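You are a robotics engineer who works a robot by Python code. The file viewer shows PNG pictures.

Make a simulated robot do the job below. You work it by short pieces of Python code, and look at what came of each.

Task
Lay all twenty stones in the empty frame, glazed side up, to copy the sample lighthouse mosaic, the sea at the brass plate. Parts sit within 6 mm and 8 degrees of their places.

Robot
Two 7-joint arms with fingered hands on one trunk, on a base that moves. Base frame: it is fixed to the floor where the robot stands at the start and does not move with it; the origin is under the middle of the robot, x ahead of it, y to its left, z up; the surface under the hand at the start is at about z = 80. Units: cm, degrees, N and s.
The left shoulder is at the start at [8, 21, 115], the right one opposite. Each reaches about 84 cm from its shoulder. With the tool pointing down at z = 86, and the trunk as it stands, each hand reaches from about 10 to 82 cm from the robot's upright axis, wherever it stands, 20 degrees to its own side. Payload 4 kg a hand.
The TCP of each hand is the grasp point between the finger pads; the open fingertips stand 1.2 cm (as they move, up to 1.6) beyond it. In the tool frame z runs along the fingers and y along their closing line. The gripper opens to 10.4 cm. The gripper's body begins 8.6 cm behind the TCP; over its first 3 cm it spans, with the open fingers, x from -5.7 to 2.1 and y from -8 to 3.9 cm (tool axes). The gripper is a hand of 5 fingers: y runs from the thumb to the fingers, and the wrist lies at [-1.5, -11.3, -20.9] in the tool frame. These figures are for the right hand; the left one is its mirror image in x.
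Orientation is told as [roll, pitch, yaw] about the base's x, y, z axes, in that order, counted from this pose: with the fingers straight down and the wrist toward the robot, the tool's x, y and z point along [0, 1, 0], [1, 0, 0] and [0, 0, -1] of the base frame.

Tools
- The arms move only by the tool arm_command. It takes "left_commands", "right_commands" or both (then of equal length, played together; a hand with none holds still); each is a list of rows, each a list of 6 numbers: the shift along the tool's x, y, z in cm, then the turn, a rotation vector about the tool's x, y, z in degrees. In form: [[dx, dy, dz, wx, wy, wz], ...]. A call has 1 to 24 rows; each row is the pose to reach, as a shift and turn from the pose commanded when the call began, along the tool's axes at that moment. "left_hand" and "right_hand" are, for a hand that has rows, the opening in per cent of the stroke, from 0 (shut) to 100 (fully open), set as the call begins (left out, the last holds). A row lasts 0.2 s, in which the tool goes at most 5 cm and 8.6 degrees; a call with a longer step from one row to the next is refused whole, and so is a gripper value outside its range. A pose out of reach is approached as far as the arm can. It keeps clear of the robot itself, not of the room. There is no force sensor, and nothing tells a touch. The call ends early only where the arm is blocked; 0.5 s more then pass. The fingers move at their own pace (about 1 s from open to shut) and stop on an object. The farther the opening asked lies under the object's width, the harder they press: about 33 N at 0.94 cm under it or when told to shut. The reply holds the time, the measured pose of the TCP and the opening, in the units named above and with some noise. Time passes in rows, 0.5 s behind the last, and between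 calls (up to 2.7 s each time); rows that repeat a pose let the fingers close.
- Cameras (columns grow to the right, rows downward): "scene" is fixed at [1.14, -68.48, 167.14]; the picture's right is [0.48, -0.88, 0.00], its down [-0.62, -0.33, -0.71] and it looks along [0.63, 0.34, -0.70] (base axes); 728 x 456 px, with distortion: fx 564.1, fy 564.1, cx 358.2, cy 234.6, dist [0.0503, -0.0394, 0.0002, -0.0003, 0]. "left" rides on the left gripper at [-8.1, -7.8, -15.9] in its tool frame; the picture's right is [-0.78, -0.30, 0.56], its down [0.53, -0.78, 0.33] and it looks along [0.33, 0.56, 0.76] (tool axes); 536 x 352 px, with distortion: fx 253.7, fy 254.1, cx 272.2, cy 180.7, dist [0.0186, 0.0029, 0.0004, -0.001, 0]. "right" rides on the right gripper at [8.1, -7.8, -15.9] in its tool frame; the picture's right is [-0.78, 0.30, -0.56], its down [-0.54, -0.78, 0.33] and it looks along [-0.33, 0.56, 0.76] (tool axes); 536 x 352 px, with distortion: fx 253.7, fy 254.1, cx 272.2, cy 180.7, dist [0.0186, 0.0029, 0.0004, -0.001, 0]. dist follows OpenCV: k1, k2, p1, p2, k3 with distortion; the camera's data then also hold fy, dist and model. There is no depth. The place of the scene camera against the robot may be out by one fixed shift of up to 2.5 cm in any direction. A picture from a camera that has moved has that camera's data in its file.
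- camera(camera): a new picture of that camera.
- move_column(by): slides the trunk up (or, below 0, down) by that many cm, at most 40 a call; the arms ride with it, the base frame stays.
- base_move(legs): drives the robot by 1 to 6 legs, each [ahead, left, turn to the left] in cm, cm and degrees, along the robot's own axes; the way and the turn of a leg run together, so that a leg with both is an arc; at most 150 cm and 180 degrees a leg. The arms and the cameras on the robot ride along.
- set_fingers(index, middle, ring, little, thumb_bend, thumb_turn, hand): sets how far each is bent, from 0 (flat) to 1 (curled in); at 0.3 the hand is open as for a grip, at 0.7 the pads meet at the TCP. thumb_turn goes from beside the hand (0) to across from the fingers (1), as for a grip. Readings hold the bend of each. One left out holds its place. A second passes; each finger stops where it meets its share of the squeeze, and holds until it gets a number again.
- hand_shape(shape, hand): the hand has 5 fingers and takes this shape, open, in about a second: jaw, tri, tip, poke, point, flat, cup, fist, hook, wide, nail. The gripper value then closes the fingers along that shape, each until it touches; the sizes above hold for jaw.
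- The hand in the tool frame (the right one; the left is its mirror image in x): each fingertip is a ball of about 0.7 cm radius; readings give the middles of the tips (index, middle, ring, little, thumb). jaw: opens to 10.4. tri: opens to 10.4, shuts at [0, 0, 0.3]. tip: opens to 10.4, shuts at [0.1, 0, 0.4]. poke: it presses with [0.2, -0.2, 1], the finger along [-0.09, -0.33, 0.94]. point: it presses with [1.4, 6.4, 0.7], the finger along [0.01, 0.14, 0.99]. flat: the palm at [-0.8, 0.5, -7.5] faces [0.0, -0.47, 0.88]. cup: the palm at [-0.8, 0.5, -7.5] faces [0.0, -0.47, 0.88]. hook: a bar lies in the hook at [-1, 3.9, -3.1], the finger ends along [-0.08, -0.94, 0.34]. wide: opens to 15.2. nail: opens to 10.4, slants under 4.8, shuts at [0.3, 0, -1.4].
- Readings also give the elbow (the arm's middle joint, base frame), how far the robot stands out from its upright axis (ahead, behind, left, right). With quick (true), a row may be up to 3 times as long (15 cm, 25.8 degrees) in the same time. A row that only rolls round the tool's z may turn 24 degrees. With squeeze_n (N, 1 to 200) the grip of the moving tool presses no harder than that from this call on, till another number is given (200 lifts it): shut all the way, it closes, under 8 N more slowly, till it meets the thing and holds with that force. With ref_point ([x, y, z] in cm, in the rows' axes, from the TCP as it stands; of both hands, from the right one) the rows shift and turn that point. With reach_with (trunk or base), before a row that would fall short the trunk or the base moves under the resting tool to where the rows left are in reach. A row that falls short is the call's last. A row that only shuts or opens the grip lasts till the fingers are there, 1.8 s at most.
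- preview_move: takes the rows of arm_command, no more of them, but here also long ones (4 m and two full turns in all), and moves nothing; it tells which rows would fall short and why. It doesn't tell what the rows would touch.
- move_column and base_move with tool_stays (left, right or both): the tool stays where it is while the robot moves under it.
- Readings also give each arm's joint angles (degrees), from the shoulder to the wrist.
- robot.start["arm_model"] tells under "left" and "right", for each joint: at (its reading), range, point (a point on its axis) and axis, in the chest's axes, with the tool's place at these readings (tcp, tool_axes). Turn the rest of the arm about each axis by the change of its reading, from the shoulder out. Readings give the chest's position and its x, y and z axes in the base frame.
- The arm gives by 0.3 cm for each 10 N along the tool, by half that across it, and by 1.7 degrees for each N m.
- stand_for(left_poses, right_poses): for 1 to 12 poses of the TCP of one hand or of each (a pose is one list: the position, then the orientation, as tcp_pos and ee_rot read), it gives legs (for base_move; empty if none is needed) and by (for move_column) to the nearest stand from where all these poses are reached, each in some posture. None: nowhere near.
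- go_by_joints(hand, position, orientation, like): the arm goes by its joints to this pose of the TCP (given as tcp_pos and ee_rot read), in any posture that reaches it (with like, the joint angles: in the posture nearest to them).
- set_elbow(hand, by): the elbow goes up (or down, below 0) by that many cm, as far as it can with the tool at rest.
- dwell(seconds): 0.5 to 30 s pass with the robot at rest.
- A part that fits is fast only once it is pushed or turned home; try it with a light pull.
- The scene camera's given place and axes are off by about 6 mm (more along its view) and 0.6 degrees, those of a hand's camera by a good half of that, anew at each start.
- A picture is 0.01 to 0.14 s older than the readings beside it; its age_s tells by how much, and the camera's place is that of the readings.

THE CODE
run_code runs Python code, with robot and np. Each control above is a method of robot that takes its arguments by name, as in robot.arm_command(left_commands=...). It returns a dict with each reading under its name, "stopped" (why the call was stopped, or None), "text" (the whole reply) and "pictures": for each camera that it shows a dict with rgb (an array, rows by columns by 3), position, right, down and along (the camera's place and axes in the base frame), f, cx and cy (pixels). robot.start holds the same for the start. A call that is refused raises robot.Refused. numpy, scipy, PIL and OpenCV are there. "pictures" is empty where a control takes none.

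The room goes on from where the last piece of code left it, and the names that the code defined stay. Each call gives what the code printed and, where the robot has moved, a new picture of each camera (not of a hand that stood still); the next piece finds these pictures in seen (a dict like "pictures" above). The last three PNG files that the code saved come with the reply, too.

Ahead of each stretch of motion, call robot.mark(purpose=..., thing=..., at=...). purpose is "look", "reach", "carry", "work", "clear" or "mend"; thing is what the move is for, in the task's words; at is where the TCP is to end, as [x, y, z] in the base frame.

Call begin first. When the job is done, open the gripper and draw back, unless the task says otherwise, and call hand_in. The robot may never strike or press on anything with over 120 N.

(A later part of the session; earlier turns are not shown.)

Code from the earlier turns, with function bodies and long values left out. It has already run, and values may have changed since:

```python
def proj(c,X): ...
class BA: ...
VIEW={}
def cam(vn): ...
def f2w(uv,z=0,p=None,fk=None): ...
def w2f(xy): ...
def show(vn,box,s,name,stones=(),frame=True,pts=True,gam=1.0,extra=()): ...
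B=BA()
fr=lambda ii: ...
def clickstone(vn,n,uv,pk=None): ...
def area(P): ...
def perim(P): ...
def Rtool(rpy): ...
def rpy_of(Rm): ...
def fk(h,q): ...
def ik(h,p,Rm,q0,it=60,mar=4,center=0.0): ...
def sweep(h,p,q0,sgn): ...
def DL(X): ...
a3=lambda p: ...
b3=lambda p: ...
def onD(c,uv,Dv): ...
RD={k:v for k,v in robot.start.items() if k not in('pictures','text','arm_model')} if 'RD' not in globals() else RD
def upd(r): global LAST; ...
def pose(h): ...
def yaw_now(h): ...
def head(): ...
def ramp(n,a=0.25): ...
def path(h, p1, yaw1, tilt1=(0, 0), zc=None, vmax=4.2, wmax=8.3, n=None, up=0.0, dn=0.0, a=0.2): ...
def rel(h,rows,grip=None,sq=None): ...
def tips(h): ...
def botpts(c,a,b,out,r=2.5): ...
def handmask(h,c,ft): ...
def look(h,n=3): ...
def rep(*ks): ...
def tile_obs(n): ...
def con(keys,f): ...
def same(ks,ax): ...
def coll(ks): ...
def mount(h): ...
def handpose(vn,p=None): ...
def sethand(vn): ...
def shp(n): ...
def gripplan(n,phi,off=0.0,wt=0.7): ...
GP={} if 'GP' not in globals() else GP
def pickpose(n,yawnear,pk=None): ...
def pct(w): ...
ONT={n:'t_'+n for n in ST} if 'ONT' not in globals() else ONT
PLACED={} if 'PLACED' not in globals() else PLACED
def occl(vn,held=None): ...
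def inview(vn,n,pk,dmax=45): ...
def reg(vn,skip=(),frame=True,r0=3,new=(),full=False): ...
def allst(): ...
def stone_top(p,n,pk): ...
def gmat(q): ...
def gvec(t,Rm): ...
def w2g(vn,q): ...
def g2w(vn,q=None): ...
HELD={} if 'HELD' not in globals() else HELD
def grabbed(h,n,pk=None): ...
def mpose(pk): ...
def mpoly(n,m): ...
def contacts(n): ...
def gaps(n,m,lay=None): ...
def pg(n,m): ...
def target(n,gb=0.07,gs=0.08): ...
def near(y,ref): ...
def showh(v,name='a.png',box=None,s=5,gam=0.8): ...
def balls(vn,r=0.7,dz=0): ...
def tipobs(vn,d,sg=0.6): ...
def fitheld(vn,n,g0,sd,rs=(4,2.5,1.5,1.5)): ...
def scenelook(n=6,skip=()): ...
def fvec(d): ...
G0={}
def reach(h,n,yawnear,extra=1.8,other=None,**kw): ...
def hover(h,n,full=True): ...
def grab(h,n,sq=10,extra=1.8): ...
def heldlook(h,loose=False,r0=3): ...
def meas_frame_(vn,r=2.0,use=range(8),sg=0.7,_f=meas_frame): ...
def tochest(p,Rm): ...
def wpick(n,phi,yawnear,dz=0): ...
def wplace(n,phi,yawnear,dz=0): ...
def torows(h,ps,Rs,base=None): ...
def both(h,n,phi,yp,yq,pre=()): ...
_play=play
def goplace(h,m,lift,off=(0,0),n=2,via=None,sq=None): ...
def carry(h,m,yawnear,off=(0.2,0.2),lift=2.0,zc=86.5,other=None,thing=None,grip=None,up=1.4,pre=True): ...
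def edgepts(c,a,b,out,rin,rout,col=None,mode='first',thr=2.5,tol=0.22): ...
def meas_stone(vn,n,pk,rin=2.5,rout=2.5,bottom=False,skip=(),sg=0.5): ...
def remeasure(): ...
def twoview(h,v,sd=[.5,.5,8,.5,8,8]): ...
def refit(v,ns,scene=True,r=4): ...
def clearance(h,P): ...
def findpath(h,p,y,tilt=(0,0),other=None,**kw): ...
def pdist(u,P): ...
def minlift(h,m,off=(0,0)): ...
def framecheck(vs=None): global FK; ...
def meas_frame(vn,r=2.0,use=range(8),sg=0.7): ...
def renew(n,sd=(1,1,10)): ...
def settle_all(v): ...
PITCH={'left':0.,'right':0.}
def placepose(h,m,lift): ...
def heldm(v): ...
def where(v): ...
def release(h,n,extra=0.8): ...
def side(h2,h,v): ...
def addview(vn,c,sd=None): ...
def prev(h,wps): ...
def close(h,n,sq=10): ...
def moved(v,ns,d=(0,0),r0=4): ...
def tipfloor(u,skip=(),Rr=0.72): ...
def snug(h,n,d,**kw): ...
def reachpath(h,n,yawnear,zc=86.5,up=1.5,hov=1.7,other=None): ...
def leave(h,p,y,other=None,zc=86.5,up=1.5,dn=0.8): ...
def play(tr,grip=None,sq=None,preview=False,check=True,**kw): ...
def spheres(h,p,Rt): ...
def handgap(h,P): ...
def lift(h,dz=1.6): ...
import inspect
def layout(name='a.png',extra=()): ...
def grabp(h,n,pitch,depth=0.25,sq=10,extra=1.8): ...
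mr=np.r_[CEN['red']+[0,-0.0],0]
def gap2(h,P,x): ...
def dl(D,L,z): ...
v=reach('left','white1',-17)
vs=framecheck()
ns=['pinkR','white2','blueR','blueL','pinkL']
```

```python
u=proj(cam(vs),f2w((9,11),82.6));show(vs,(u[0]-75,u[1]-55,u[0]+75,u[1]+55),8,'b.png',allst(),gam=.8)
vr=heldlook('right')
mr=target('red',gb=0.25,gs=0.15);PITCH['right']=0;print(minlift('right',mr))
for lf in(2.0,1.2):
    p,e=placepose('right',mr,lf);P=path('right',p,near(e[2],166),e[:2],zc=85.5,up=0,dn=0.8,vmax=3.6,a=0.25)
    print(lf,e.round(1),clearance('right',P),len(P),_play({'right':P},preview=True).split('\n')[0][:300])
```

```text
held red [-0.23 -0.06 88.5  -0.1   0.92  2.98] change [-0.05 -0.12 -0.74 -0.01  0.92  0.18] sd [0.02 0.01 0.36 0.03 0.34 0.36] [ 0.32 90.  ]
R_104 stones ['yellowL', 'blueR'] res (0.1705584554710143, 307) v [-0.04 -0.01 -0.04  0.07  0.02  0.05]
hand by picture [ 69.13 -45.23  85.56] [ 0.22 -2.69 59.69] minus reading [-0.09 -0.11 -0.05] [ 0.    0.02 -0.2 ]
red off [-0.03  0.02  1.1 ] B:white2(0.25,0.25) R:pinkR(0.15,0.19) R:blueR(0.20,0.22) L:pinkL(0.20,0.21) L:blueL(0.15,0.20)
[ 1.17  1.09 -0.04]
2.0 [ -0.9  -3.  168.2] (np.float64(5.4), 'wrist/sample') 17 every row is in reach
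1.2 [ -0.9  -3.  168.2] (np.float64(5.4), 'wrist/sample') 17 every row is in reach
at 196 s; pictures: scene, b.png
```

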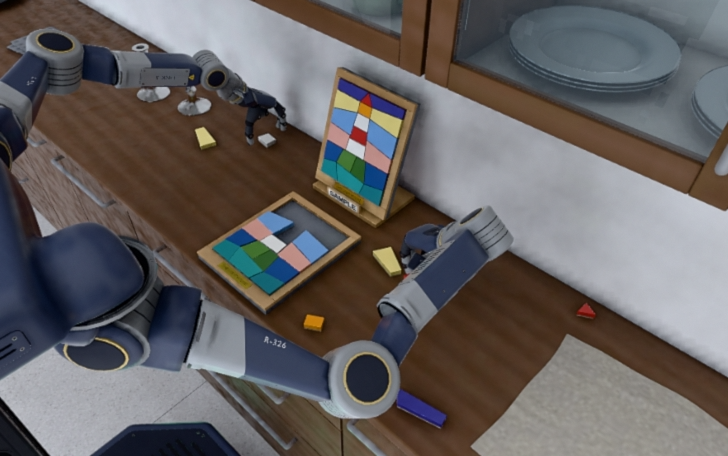

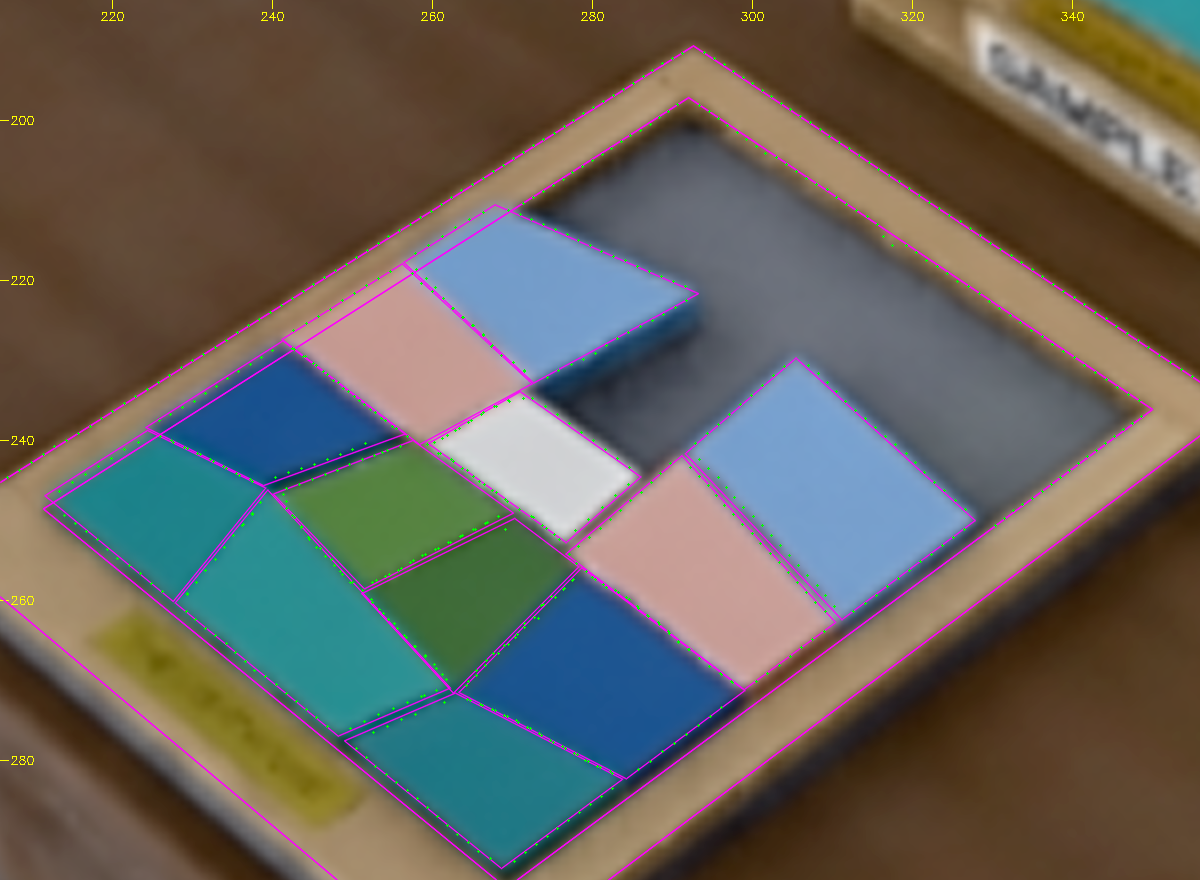

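```python
mr[2]=0.5
vr=carry('right',mr,166,off=(0,0),lift=1.95,zc=85.5,up=0,pre=False)
print(RD['right_joint angles'],RD['right_elbow'])
showh(vr)
```

```text
path variant 1 0 clearance (np.float64(5.5), 'wrist/sample')
right at [ 67.67 -15.49  84.7 ] [ -0.6  -2.9 167.7] err [-0.    0.01  0.04] [-0.33 -0.01  0.1 ] w 2.26 rows 17
held red [-0.19  0.01 88.36 -0.12  0.62  3.66] change [ 0.05  0.07 -0.14 -0.03  0.62  0.86] sd [0.02 0.01 0.46 0.03 0.34 0.39] [ 0.25 76.  ]
R_105 stones ['orange', 'tealR', 'tealM', 'greenR', 'dblueR', 'pinkR', 'blueR'] res (0.21564414411151991, 906) v [ 0.07  0.01  0.05 -0.05 -0.09 -0.  ]
hand by picture [ 67.64 -15.55  84.68] [ -0.64  -2.8  167.62] minus reading [-0.03 -0.06 -0.02] [ 0.02 -0.11 -0.08]
red off [ 0.09 -0.03  0.37] B:white2(0.23,0.17) R:pinkR(0.05,0.07) R:blueR(0.09,0.09) L:pinkL(0.31,0.32) L:blueL(0.29,0.31)
  underside corners over floor [1.93 1.92 1.97 1.97] tips over their floor [np.float64(0.79), np.float64(0.86), np.float64(2.01)]
[-12.9, 82.4, -95.2, 20.1, 114.2, -114.5, -145.9] [52.3, -28.46, 109.92]
at 201 s; pictures: scene, right, a.png
```

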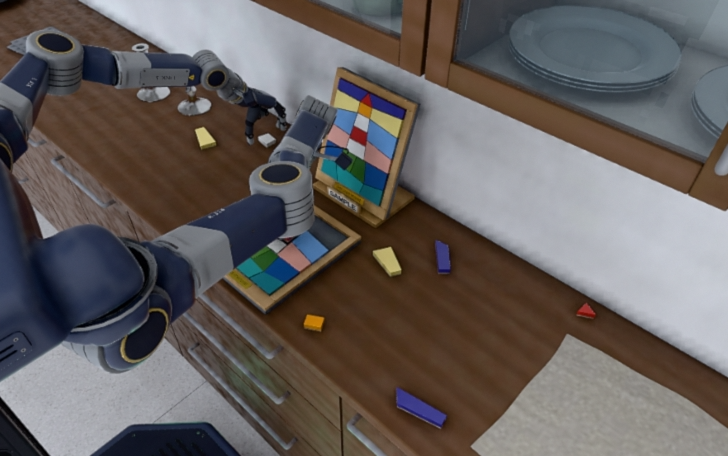

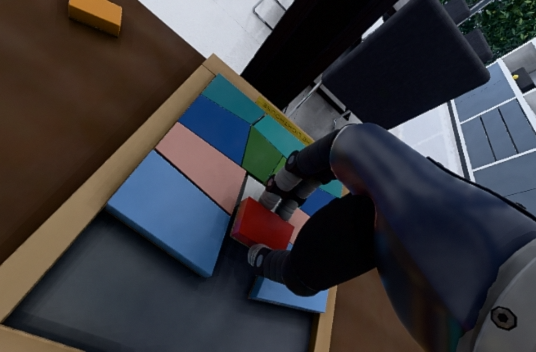

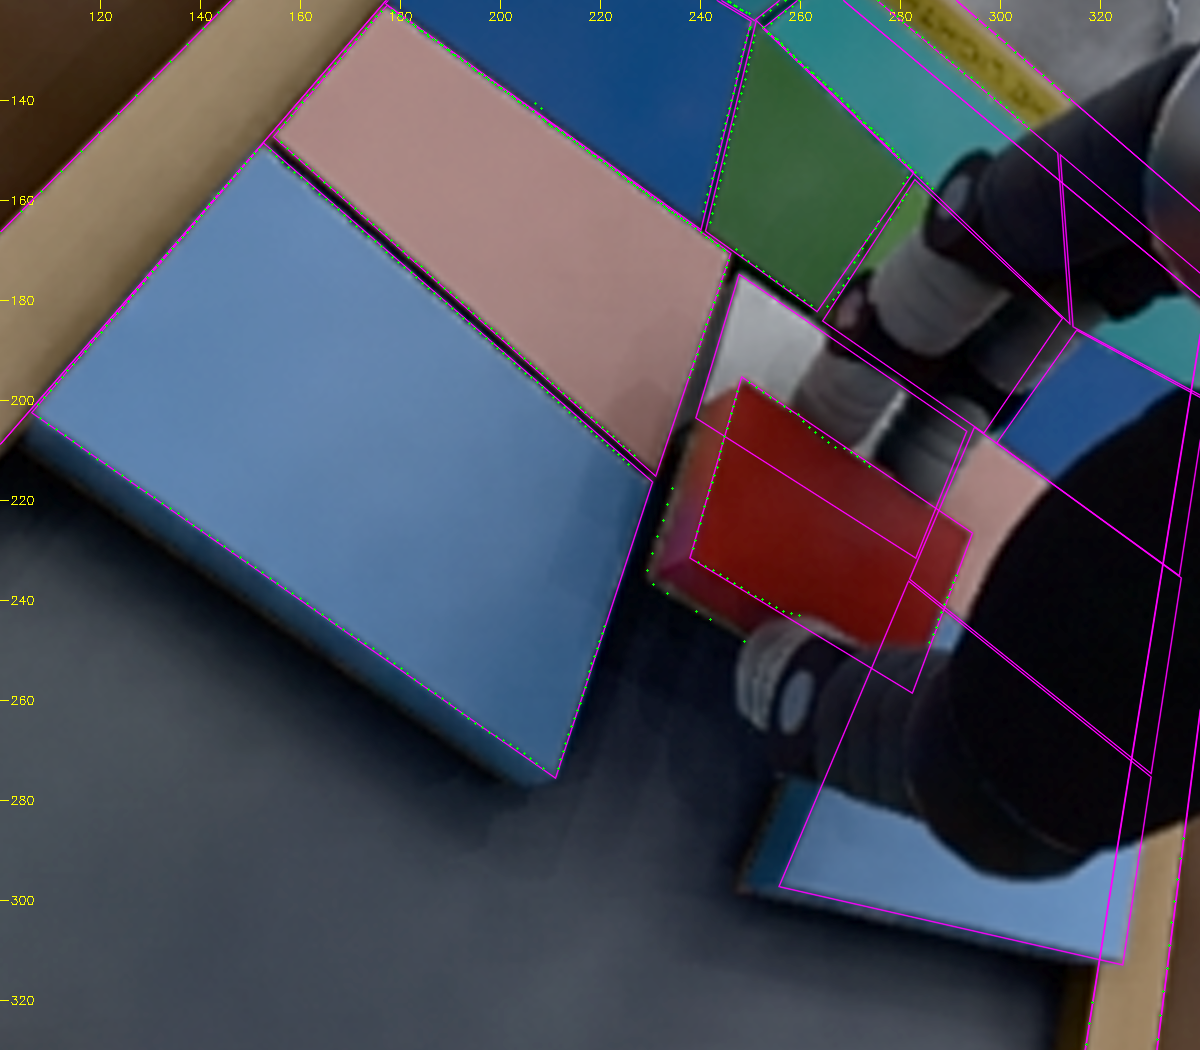

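```python
HELD['right'][1][4:]=[0.6,2.7];print(minlift('right',mr))
vr=goplace('right',mr,1.12,off=(-0.02,0.0),via=[((-0.06,0.0),1.8),((-0.04,0.0),1.5)],sq=6)
showh(vr)
```

```text
[ 1.16  1.09 -0.07]
right at [ 67.75 -15.59  83.76] [ -0.6  -2.9 167.7] err [ 0.02 -0.15 -0.1 ] [ 0.04  0.2  -0.04] w 2.21 rows 3
held red [-0.13  0.06 88.07 -0.12  0.47  3.62] change [ 0.06  0.05 -0.29 -0.04  0.47  0.82] sd [0.02 0.02 0.48 0.03 0.41 0.39] [ 0.43 72.  ]
R_106 stones ['tealR', 'tealM', 'greenR', 'dblueR', 'pinkR', 'blueR'] res (0.19339572427446258, 867) v [-0.02 -0.07 -0.04 -0.11 -0.03  0.01]
hand by picture [ 67.7  -15.53  83.76] [ -0.54  -2.83 167.62] minus reading [-0.05  0.06  0.  ] [-0.07 -0.06 -0.08]
red off [ 0.12 -0.03  0.08] B:white2(0.24,0.15) R:pinkR(0.03,0.04) R:blueR(0.06,0.06) L:pinkL(0.33,0.34) L:blueL(0.32,0.33)
  underside corners over floor [1.02 1.01 1.05 1.06] tips over their floor [np.float64(-0.07), np.float64(-0.17), np.float64(1.11)]
at 202 s; pictures: scene, right, a.png
```

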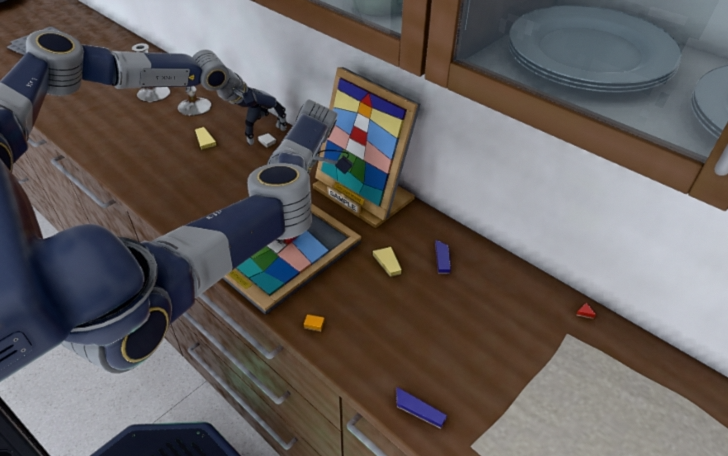

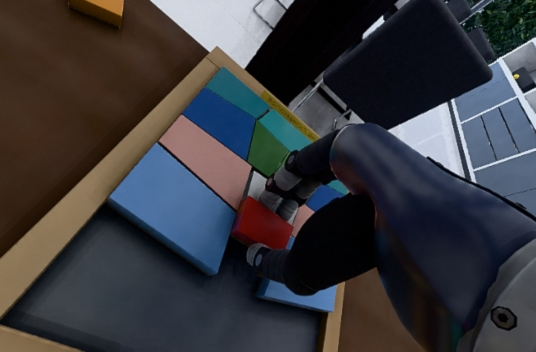

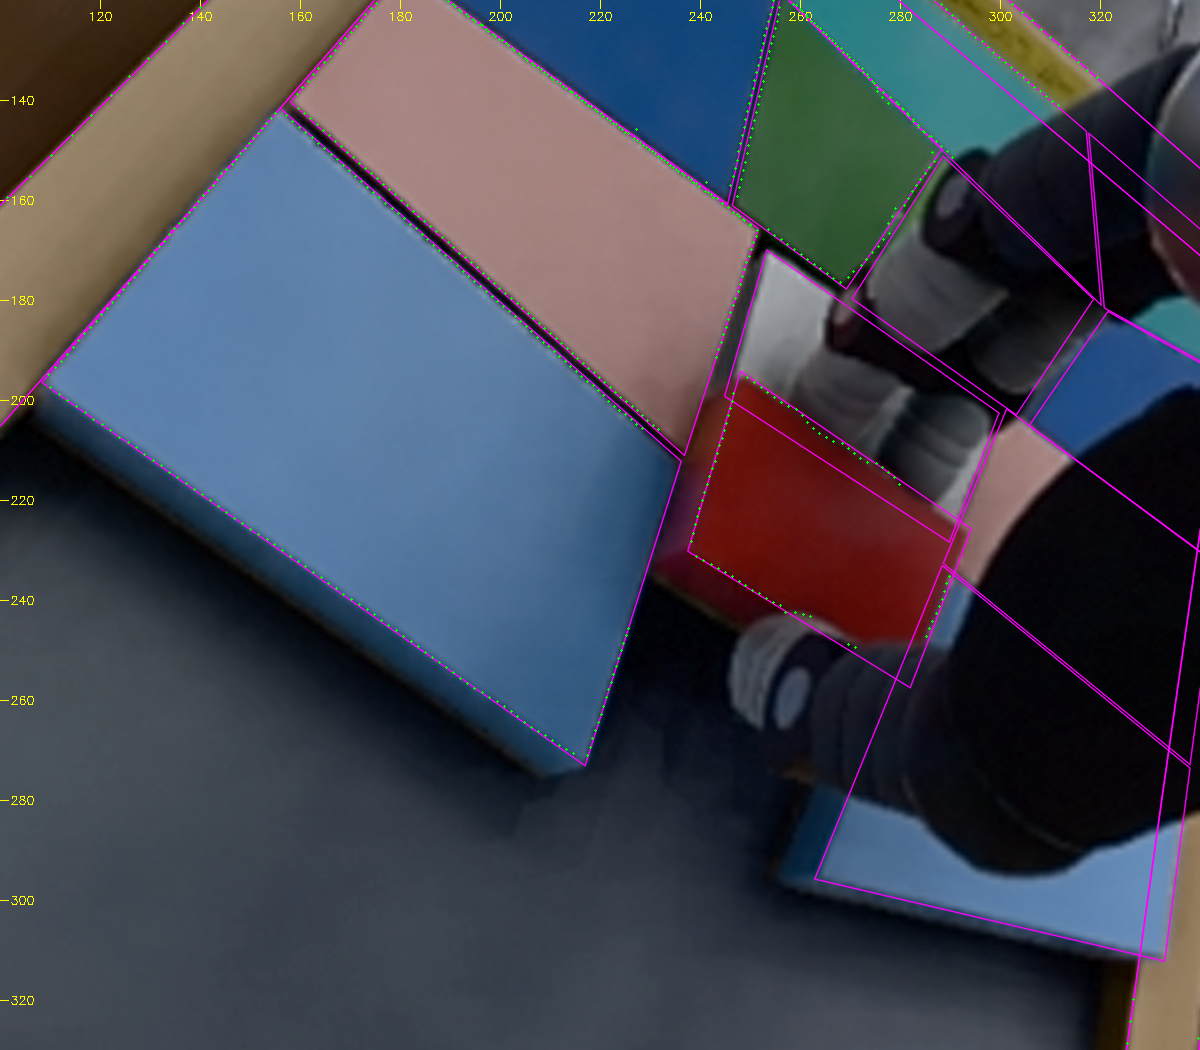

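```python
vr=release('right','red',extra=0.5)
showh(vr)
```

```text
R_107 stones ['tealR', 'tealM', 'greenR', 'dblueR', 'pinkR', 'white2', 'blueL', 'blueR', 'red'] res (0.17667877111113353, 994) v [-0.03 -0.08 -0.03 -0.11  0.   -0.01]
hand by picture [ 67.69 -15.53  83.77] [ -0.61  -2.82 167.64] minus reading [-0.06  0.05  0.01] [-0.01 -0.08 -0.06]
red off [-0.06 -0.09  3.15] B:white2(0.07,0.23) R:pinkR(0.13,0.22) R:blueR(0.24,0.31) L:pinkL(0.22,0.26) L:blueL(0.09,0.22)
at 203 s; pictures: scene, right, a.png
```

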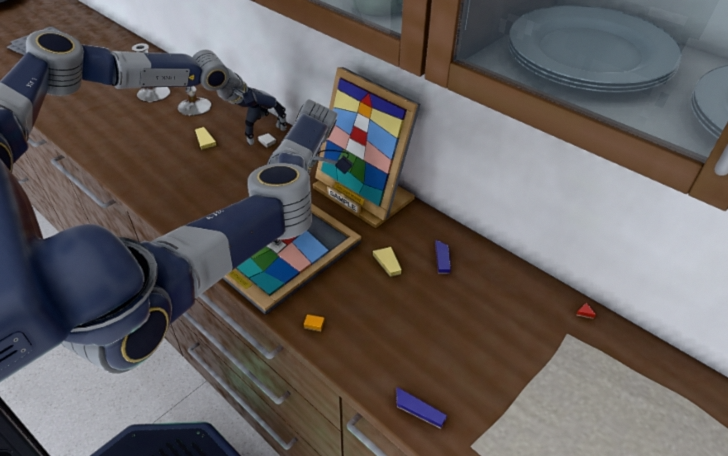

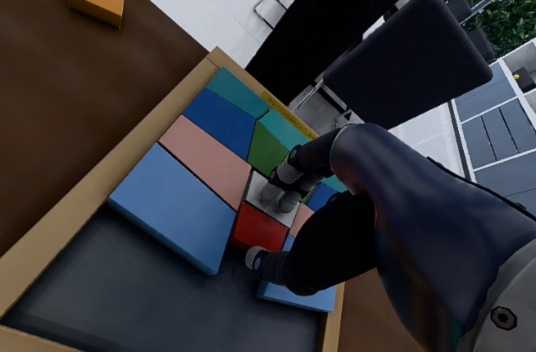

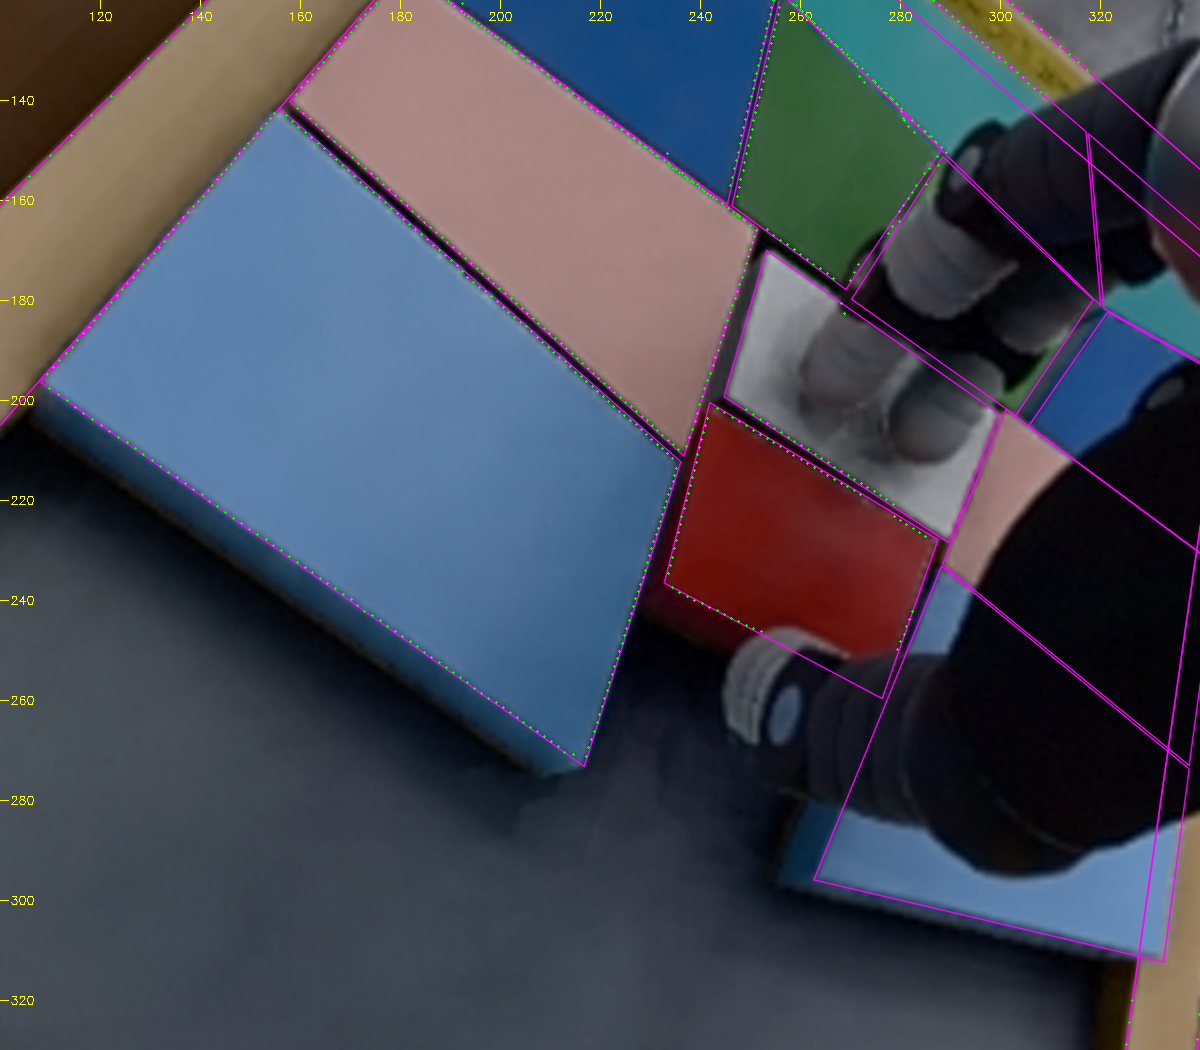

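```python
DEPTH=0.3
GP['indigoR']=gripplan('indigoR',90);print(GP['indigoR'],wpick('indigoR',90,-4),wplace('indigoR',90,-14))
vr=reach('right','indigoR',-4)
showh(vr)
```

```text
indigoR finger edge spans [-4.6  4.7] thumb edge [-4.5  3.2] width 2.21 phi 91.3
{'c': array([ 0.000241  , -0.01061954]), 'phi': np.float64(91.30006794676126), 'w': np.float64(2.2139229521132093)} [ 46.73139385 -55.87337036  81.45        -2.87673707] [ 74.86261581 -22.49563974  83.3        -13.11131487]
path variant 1 0 clearance (np.float64(6.9), 'wrist/sample')
right at [ 46.86 -55.83  83.09] [ 0.5 -0.1 -2.5] err [ 0.13  0.04 -0.07] [ 0.49 -0.12  0.38] w 4.14 rows 24
R_108 stones ['indigoR'] res (0.20021317137059452, 131) v [-0.   -0.01 -0.01  0.01  0.01  0.02]
full (0.1427532107195565, 57122)
hand by picture [ 46.79 -55.83  83.1 ] [ 0.55 -0.17 -2.6 ] minus reading [-0.07 -0.    0.01] [ 0.05 -0.07 -0.1 ]
to go [-0.06 -0.04 -1.63] -0.3
at 209 s; pictures: scene, right, a.png
```

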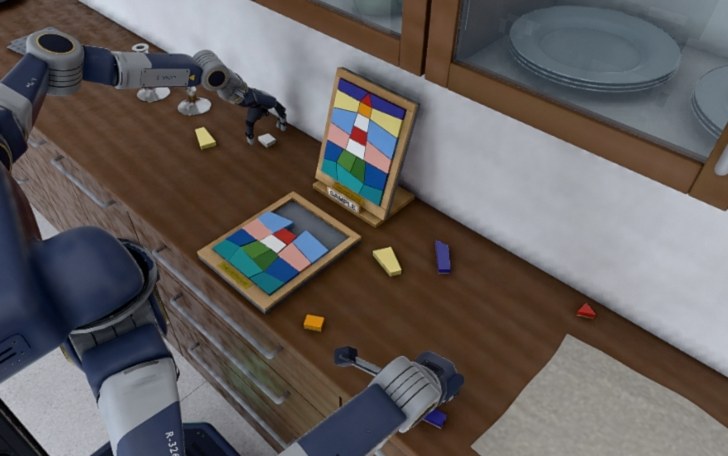

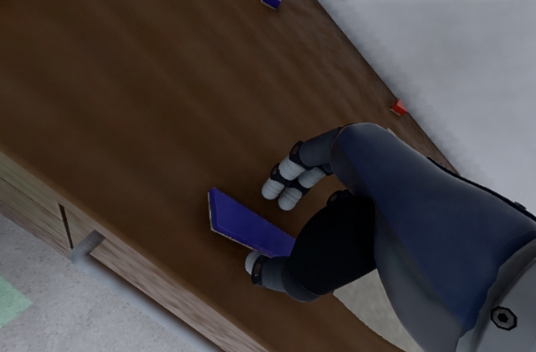

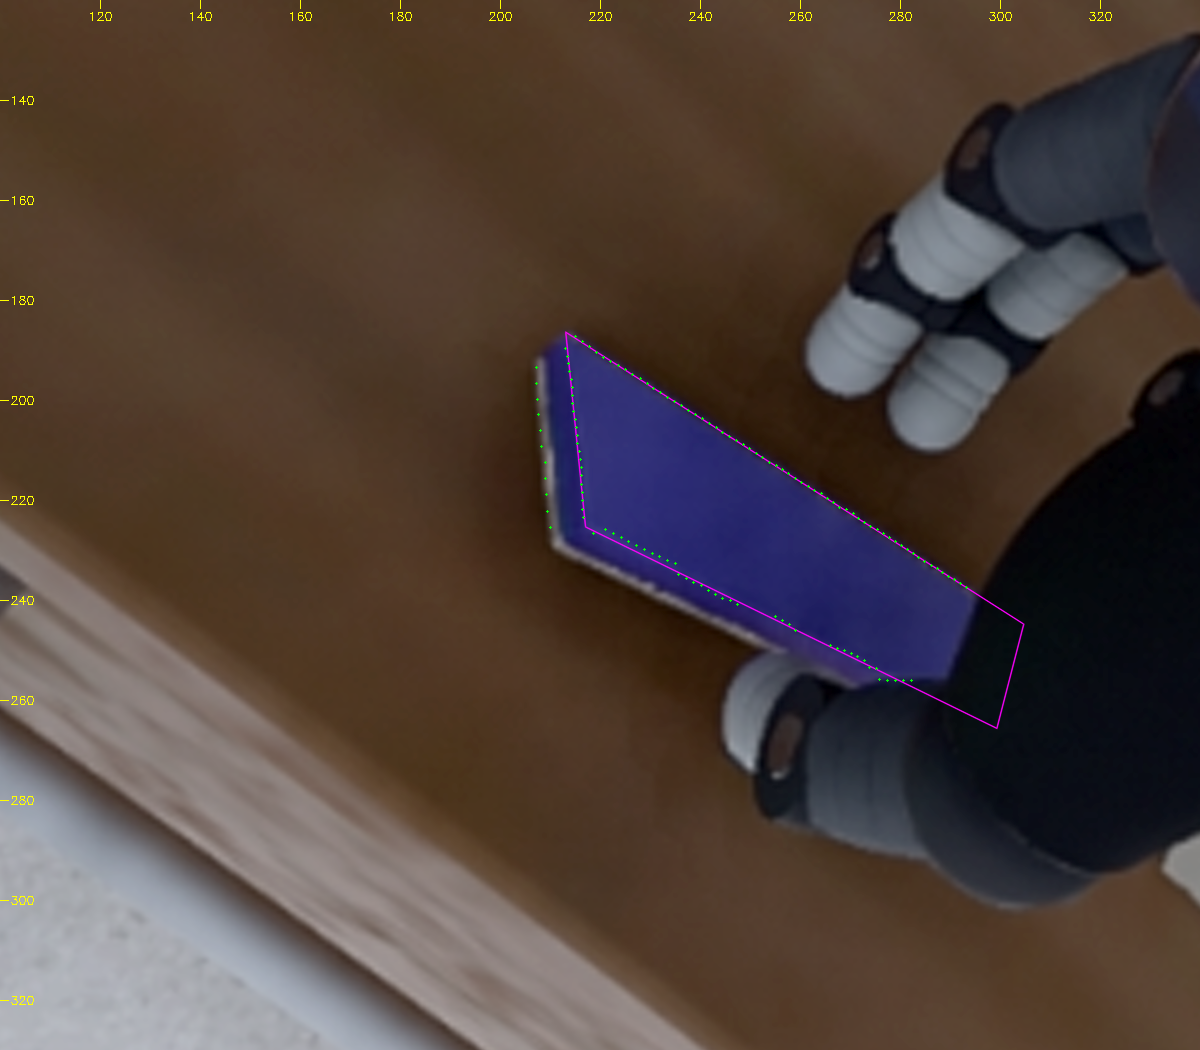

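```python
v=hover('left','white1',full=False)
v=grabp('left','white1',0,0.3)
v=lift('left')
showh(v)
```

```text
L_109 stones ['white1'] res (0.07753969217784974, 90) v [-0.03  0.05  0.05 -0.04 -0.01  0.  ]
hand by picture [95.98  9.07 83.17] [  0.06   0.03 -16.62] minus reading [-0.   -0.07  0.11] [0.07 0.01 0.18]
to go [ 0.14  0.19 -1.71] -0.2
planned depths [0.38 0.22] [96.12  9.26 81.46]
left at [96.04  9.47 81.19] [ -0.1   0.1 -16.8] err [-0.03  0.27 -0.25] [-0.07  0.12 -0.  ] w 5.27 rows 2
open tips under top [0.67 0.61 0.53]
width 2.54 of 2.88 [[-0.77, 1.72, 0.31], [0.94, 1.89, 0.37], [0.01, -2.06, 0.29]]
Traceback (most recent call last):
  File "code120", line 2, in <module>
    v=grabp('left','white1',0,0.3)
  File "code104", line 7, in grabp
    return close(h,n,sq)
  File "code74", line 4, in close
    v=grabbed(h,n);G0[h]=HELD[h][1].copy();print('tip centres under top',(B.p['tz'][0]+B.p['h'][0]-tips(h)[[0,1,4],2]).round(2))
ValueError: zero-size array to reduction operation maximum which has no identity
at 211 s; pictures: scene, left
```

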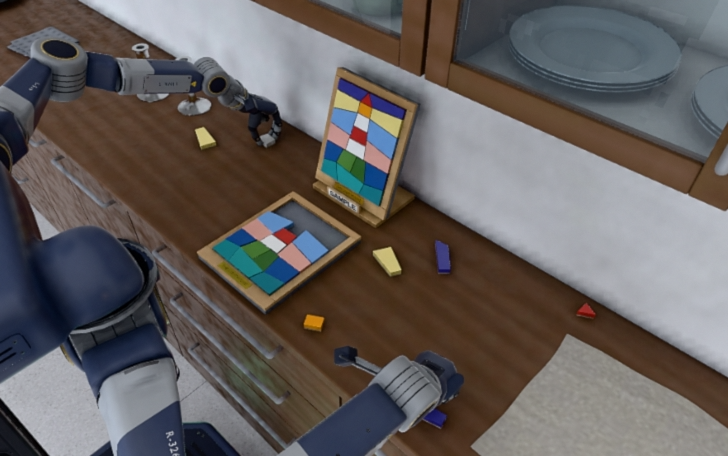

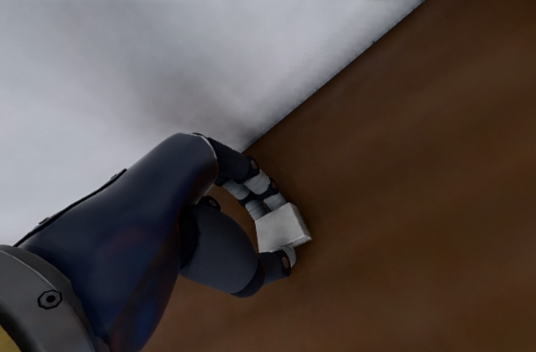

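```python
import types,dis
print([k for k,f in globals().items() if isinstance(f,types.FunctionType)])
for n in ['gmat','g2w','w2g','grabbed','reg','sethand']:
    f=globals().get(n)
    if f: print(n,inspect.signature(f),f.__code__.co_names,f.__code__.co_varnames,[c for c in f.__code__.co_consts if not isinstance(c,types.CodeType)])
print(list(VIEW)[-3:],HELD.keys(),ONT.keys())
```

```text
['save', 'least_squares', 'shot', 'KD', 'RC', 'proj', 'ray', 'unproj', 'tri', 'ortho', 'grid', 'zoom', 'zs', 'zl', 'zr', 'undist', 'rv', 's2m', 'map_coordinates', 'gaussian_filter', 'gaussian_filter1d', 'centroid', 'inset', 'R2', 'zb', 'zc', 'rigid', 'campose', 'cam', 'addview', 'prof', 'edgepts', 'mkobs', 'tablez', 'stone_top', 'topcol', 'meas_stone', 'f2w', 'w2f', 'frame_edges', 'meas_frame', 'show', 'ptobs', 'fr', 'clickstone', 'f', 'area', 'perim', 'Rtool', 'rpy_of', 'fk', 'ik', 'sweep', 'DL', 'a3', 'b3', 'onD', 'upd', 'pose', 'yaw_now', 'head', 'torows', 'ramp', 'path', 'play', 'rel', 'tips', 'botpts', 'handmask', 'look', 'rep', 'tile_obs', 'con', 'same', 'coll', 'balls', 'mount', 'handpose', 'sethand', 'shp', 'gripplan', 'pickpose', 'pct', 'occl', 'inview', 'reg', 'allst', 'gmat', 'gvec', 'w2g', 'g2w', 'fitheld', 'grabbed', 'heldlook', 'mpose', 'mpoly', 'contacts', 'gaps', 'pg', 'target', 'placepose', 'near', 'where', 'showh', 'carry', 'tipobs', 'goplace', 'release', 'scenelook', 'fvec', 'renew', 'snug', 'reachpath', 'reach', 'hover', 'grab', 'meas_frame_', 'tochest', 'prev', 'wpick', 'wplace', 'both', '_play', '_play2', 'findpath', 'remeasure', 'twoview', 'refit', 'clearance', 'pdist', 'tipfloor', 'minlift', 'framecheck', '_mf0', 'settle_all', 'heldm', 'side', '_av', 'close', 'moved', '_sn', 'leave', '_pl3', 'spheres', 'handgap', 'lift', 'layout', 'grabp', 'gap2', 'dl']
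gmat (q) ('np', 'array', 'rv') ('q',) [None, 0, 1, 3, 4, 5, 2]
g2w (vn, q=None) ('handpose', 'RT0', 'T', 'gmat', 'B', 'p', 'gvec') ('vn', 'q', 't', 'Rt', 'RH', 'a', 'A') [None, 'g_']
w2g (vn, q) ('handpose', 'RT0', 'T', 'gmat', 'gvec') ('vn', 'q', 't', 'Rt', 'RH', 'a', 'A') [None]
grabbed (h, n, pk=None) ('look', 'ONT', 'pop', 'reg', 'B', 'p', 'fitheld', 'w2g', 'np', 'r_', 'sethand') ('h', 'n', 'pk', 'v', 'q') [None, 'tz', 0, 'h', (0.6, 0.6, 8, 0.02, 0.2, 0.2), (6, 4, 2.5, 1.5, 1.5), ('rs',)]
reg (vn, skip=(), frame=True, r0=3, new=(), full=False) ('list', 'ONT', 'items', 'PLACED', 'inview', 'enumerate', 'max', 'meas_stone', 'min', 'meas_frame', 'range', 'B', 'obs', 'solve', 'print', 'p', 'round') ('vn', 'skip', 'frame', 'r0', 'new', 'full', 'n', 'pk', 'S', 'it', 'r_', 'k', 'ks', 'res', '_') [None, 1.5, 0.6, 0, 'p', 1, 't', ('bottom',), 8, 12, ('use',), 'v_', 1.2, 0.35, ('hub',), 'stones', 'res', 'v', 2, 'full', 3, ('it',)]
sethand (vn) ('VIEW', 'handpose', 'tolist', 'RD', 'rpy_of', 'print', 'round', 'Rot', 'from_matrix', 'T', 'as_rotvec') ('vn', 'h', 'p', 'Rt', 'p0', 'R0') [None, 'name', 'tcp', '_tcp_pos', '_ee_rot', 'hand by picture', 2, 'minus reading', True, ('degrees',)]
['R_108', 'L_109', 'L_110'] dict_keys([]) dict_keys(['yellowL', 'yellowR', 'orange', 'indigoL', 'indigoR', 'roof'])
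at 211 s; pictures: none, as the robot has not moved
```

```python
v='L_110';q=B.p['t_white1'];B.p['v_'+v][:]=B.p['v_L_109']
g0=w2g(v,np.r_[q,B.p['tz'][0]+B.p['h'][0],0,0]);print(g0.round(2))
fitheld(v,'white1',g0,[.6,.6,8,.3,.2,.2],rs=(6,4,2.5,1.5,1.5));G0['left']=HELD['left'][1].copy()
print('tips under stone top (in hand)',(np.array(RD['left_fingertips'])[[0,1,4],2]+HELD['left'][1][3]).round(2))
showh(v)
```

```text
[ -0.01  -0.17 -95.11   0.14  -0.11  -0.08]
held white1 [ -0.28  -0.13 -93.35   0.13   0.01  -0.02] change [-0.26  0.04  1.76 -0.01  0.12  0.06] sd [0.03 0.03 0.34 0.05 0.19 0.19] [ 0.21 87.  ]
tips under stone top (in hand) [0.44 0.5  0.42]
at 211 s; pictures: a.png
```

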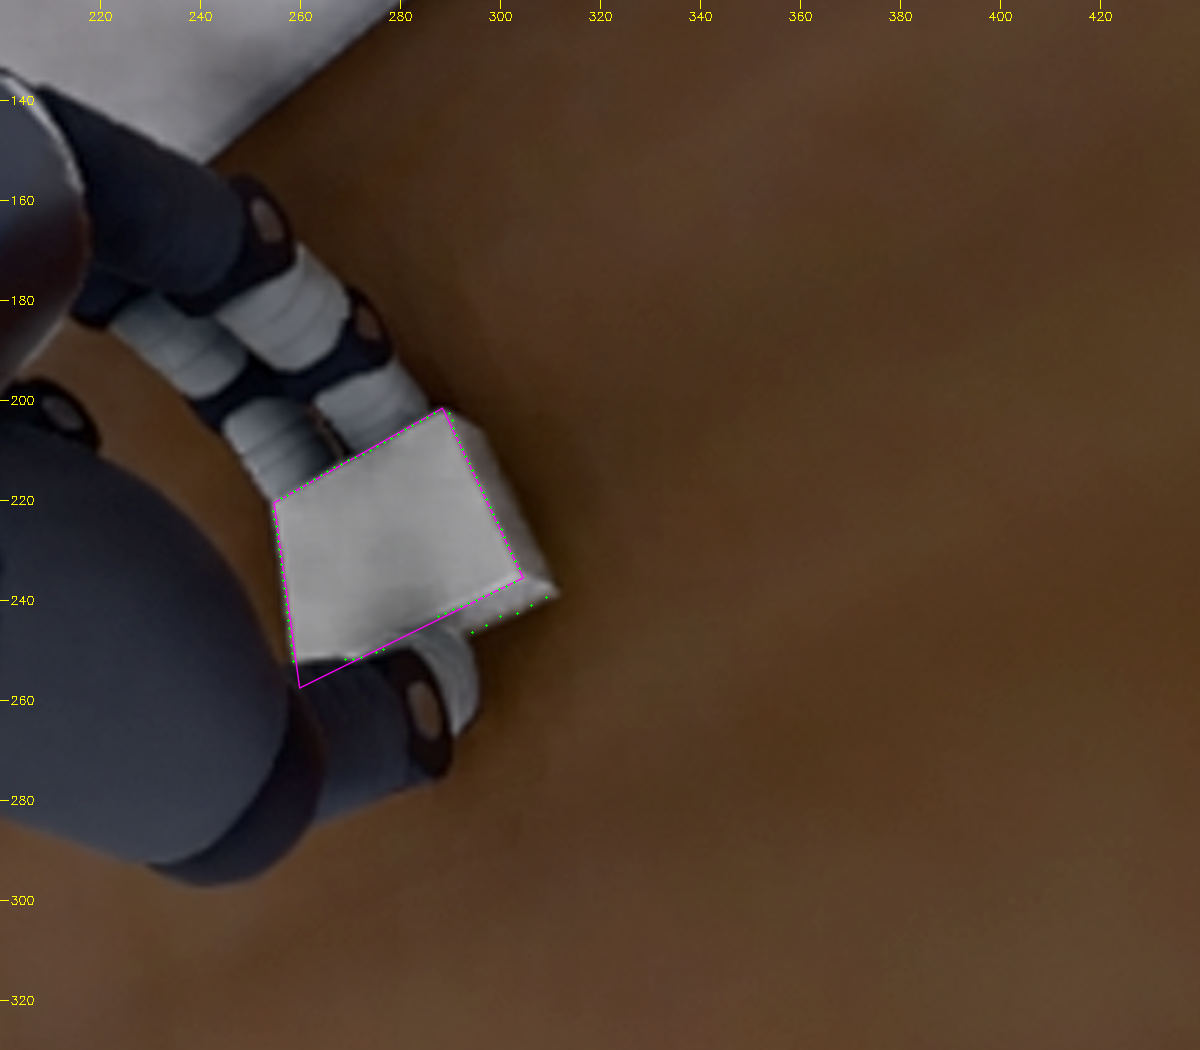

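```python
_reg=reg
def reg(vn,*a,**k):
    try:return _reg(vn,*a,**k)
    except ValueError as e:print(vn,'nothing known in view')
v=lift('left')
m=target('white1',gb=0.2,gs=0.15);m[2]=0.8;pg('white1',m)
PITCH['left']=10.;print(minlift('left',m))
p,e=placepose('left',m,2.3);P=findpath('left',p,near(e[2],-14),e[:2],zc=86,up=0,dn=0.8,vmax=3.6,a=0.25);print(len(P),handgap('left',P),P[-1].round(1))
```

```text
width 2.45 [[-0.79, 1.79, 0.44], [0.9, 1.81, 0.33], [0.01, -2.06, 0.29]]
held white1 [ -0.24  -0.12 -93.12   0.12   0.52   0.41] change [ 0.03  0.01  0.24 -0.    0.51  0.43] sd [0.02 0.01 0.37 0.03 0.34 0.39] [ 0.22 88.  ]
L_111 nothing known in view
hand by picture [96.25  9.37 82.97] [  0.05   0.14 -16.66] minus reading [-0.01 -0.03  0.06] [0.09 0.12 0.14]
white1 off [-0.02 -0.01  2.46] B:red(0.23,0.19) R:blueR(0.13,0.23) L:blueL(0.12,0.24)
white1 off [-0.02 -0.01  0.8 ] B:red(0.29,0.13) R:blueR(0.17,0.19) L:blueL(0.16,0.20)
[0.81 0.7  1.29]
path variant 1 0 clearance (np.float64(2.7), 'fingers/wall')
13 (28.3, 12, 2, 2) [ 71.2 -16.2  84.5   0.   10.  -10.5]
at 213 s; pictures: scene, left
```

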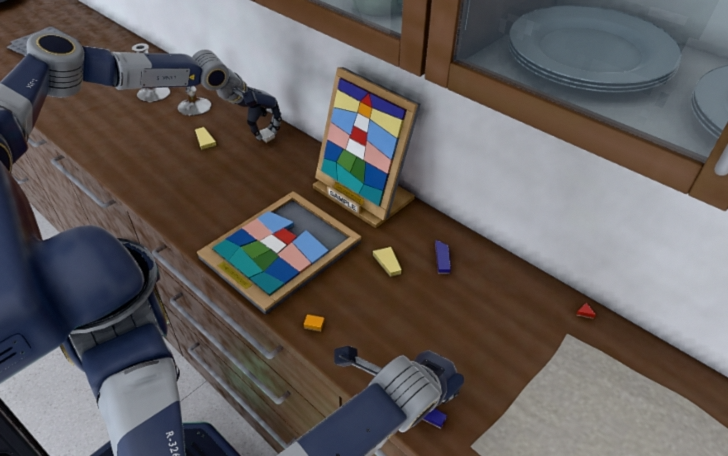

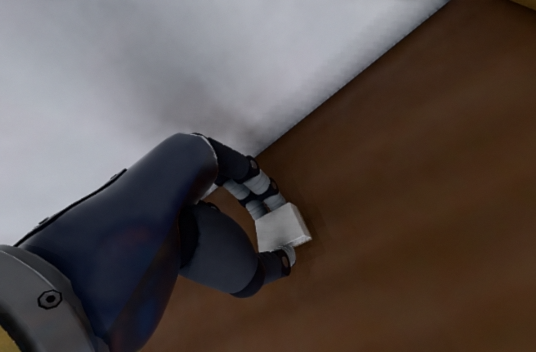

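```python
print(clearance('left',P[3:]))
m[2]=1.3
v=carry('left',m,-14,off=(0,0.06),lift=2.3,zc=86,up=0,pre=False)
showh(v)
```

```text
(np.float64(3.3), 'fingers/sample')
path variant 1 0 clearance (np.float64(2.7), 'fingers/wall')
left at [ 71.06 -16.04  84.36] [ -0.1  10.1 -10.5] err [-0.25  0.15 -0.11] [-0.08  0.12 -0.5 ] w 2.45 rows 13
held white1 [ -0.23  -0.13 -92.94   0.12   0.47   0.32] change [ 0.01 -0.01  0.18 -0.01  0.46  0.34] sd [0.02 0.02 0.39 0.03 0.35 0.39] [ 0.3 86. ]
L_112 stones ['yellowL', 'pinkL', 'pinkR', 'white2', 'blueR', 'red'] res (0.17946924045949345, 963) v [ 0.    0.   -0.04  0.03 -0.13 -0.04]
hand by picture [ 71.   -16.11  84.44] [ -0.1    9.99 -10.31] minus reading [-0.06 -0.07  0.08] [-0.02 -0.11  0.19]
white1 off [-0.03 -0.28  1.12] B:red(0.01,-0.13) R:blueR(0.20,0.24) L:blueL(0.18,0.23)
  underside corners over floor [2.25 2.26 1.74 1.73] tips over their floor [np.float64(1.46), np.float64(1.56), np.float64(0.97)]
at 216 s; pictures: scene, left, a.png
```

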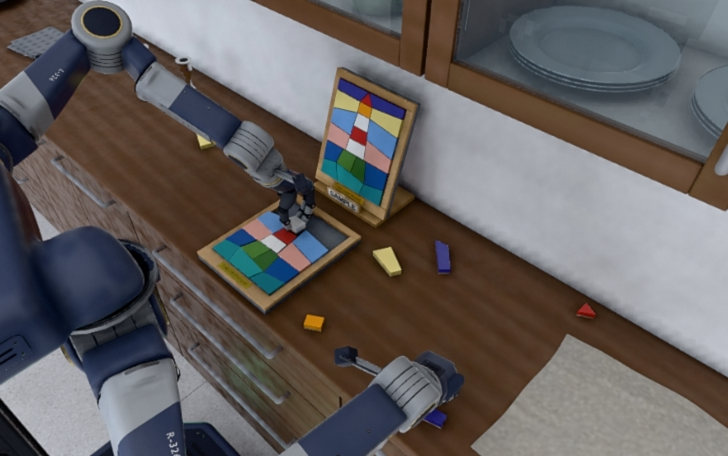

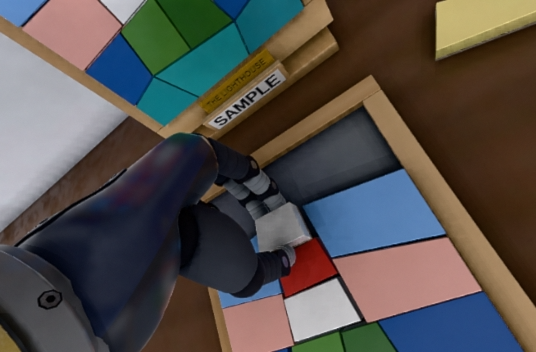

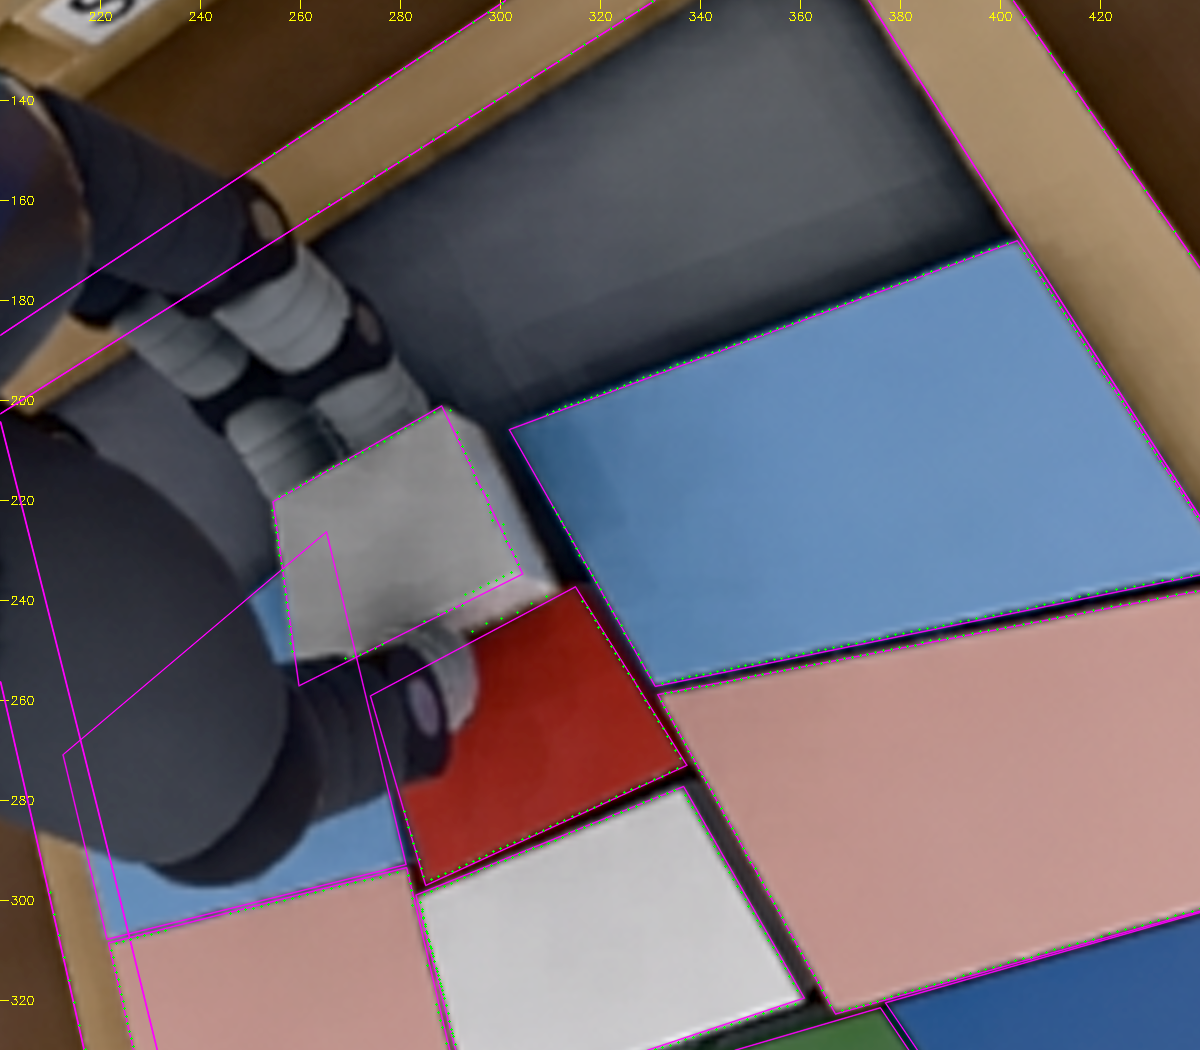

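```python
v=goplace('left',m,1.25,off=(0,0.1),via=[((0,0.14),2.1),((0,0.12),1.7)],sq=6)
showh(v)
```

```text
left at [ 71.39 -16.    83.52] [ -0.1  10.1 -10.5] err [0.16 0.16 0.1 ] [-0.08  0.12 -0.32] w 2.35 rows 3
held white1 [ -0.24  -0.17 -92.04   0.1   -0.19   0.6 ] change [-0.01 -0.03  0.9  -0.03 -0.2   0.62] sd [0.02 0.01 0.38 0.03 0.34 0.38] [ 0.24 90.  ]
L_113 stones ['pinkL', 'pinkR', 'white2', 'blueR', 'red'] res (0.17898272451963038, 881) v [ 0.08  0.03 -0.02  0.09 -0.1   0.03]
hand by picture [ 71.29 -16.05  83.52] [ -0.03  10.   -10.39] minus reading [-0.1  -0.05 -0.  ] [ 0.05 -0.11  0.1 ]
white1 off [-0.1  -0.04  2.  ] B:red(0.22,0.15) R:blueR(0.22,0.30) L:blueL(0.05,0.15)
  underside corners over floor [1.3  1.34 0.81 0.77] tips over their floor [np.float64(0.63), np.float64(0.47), np.float64(0.1)]
at 217 s; pictures: scene, left, a.png
```

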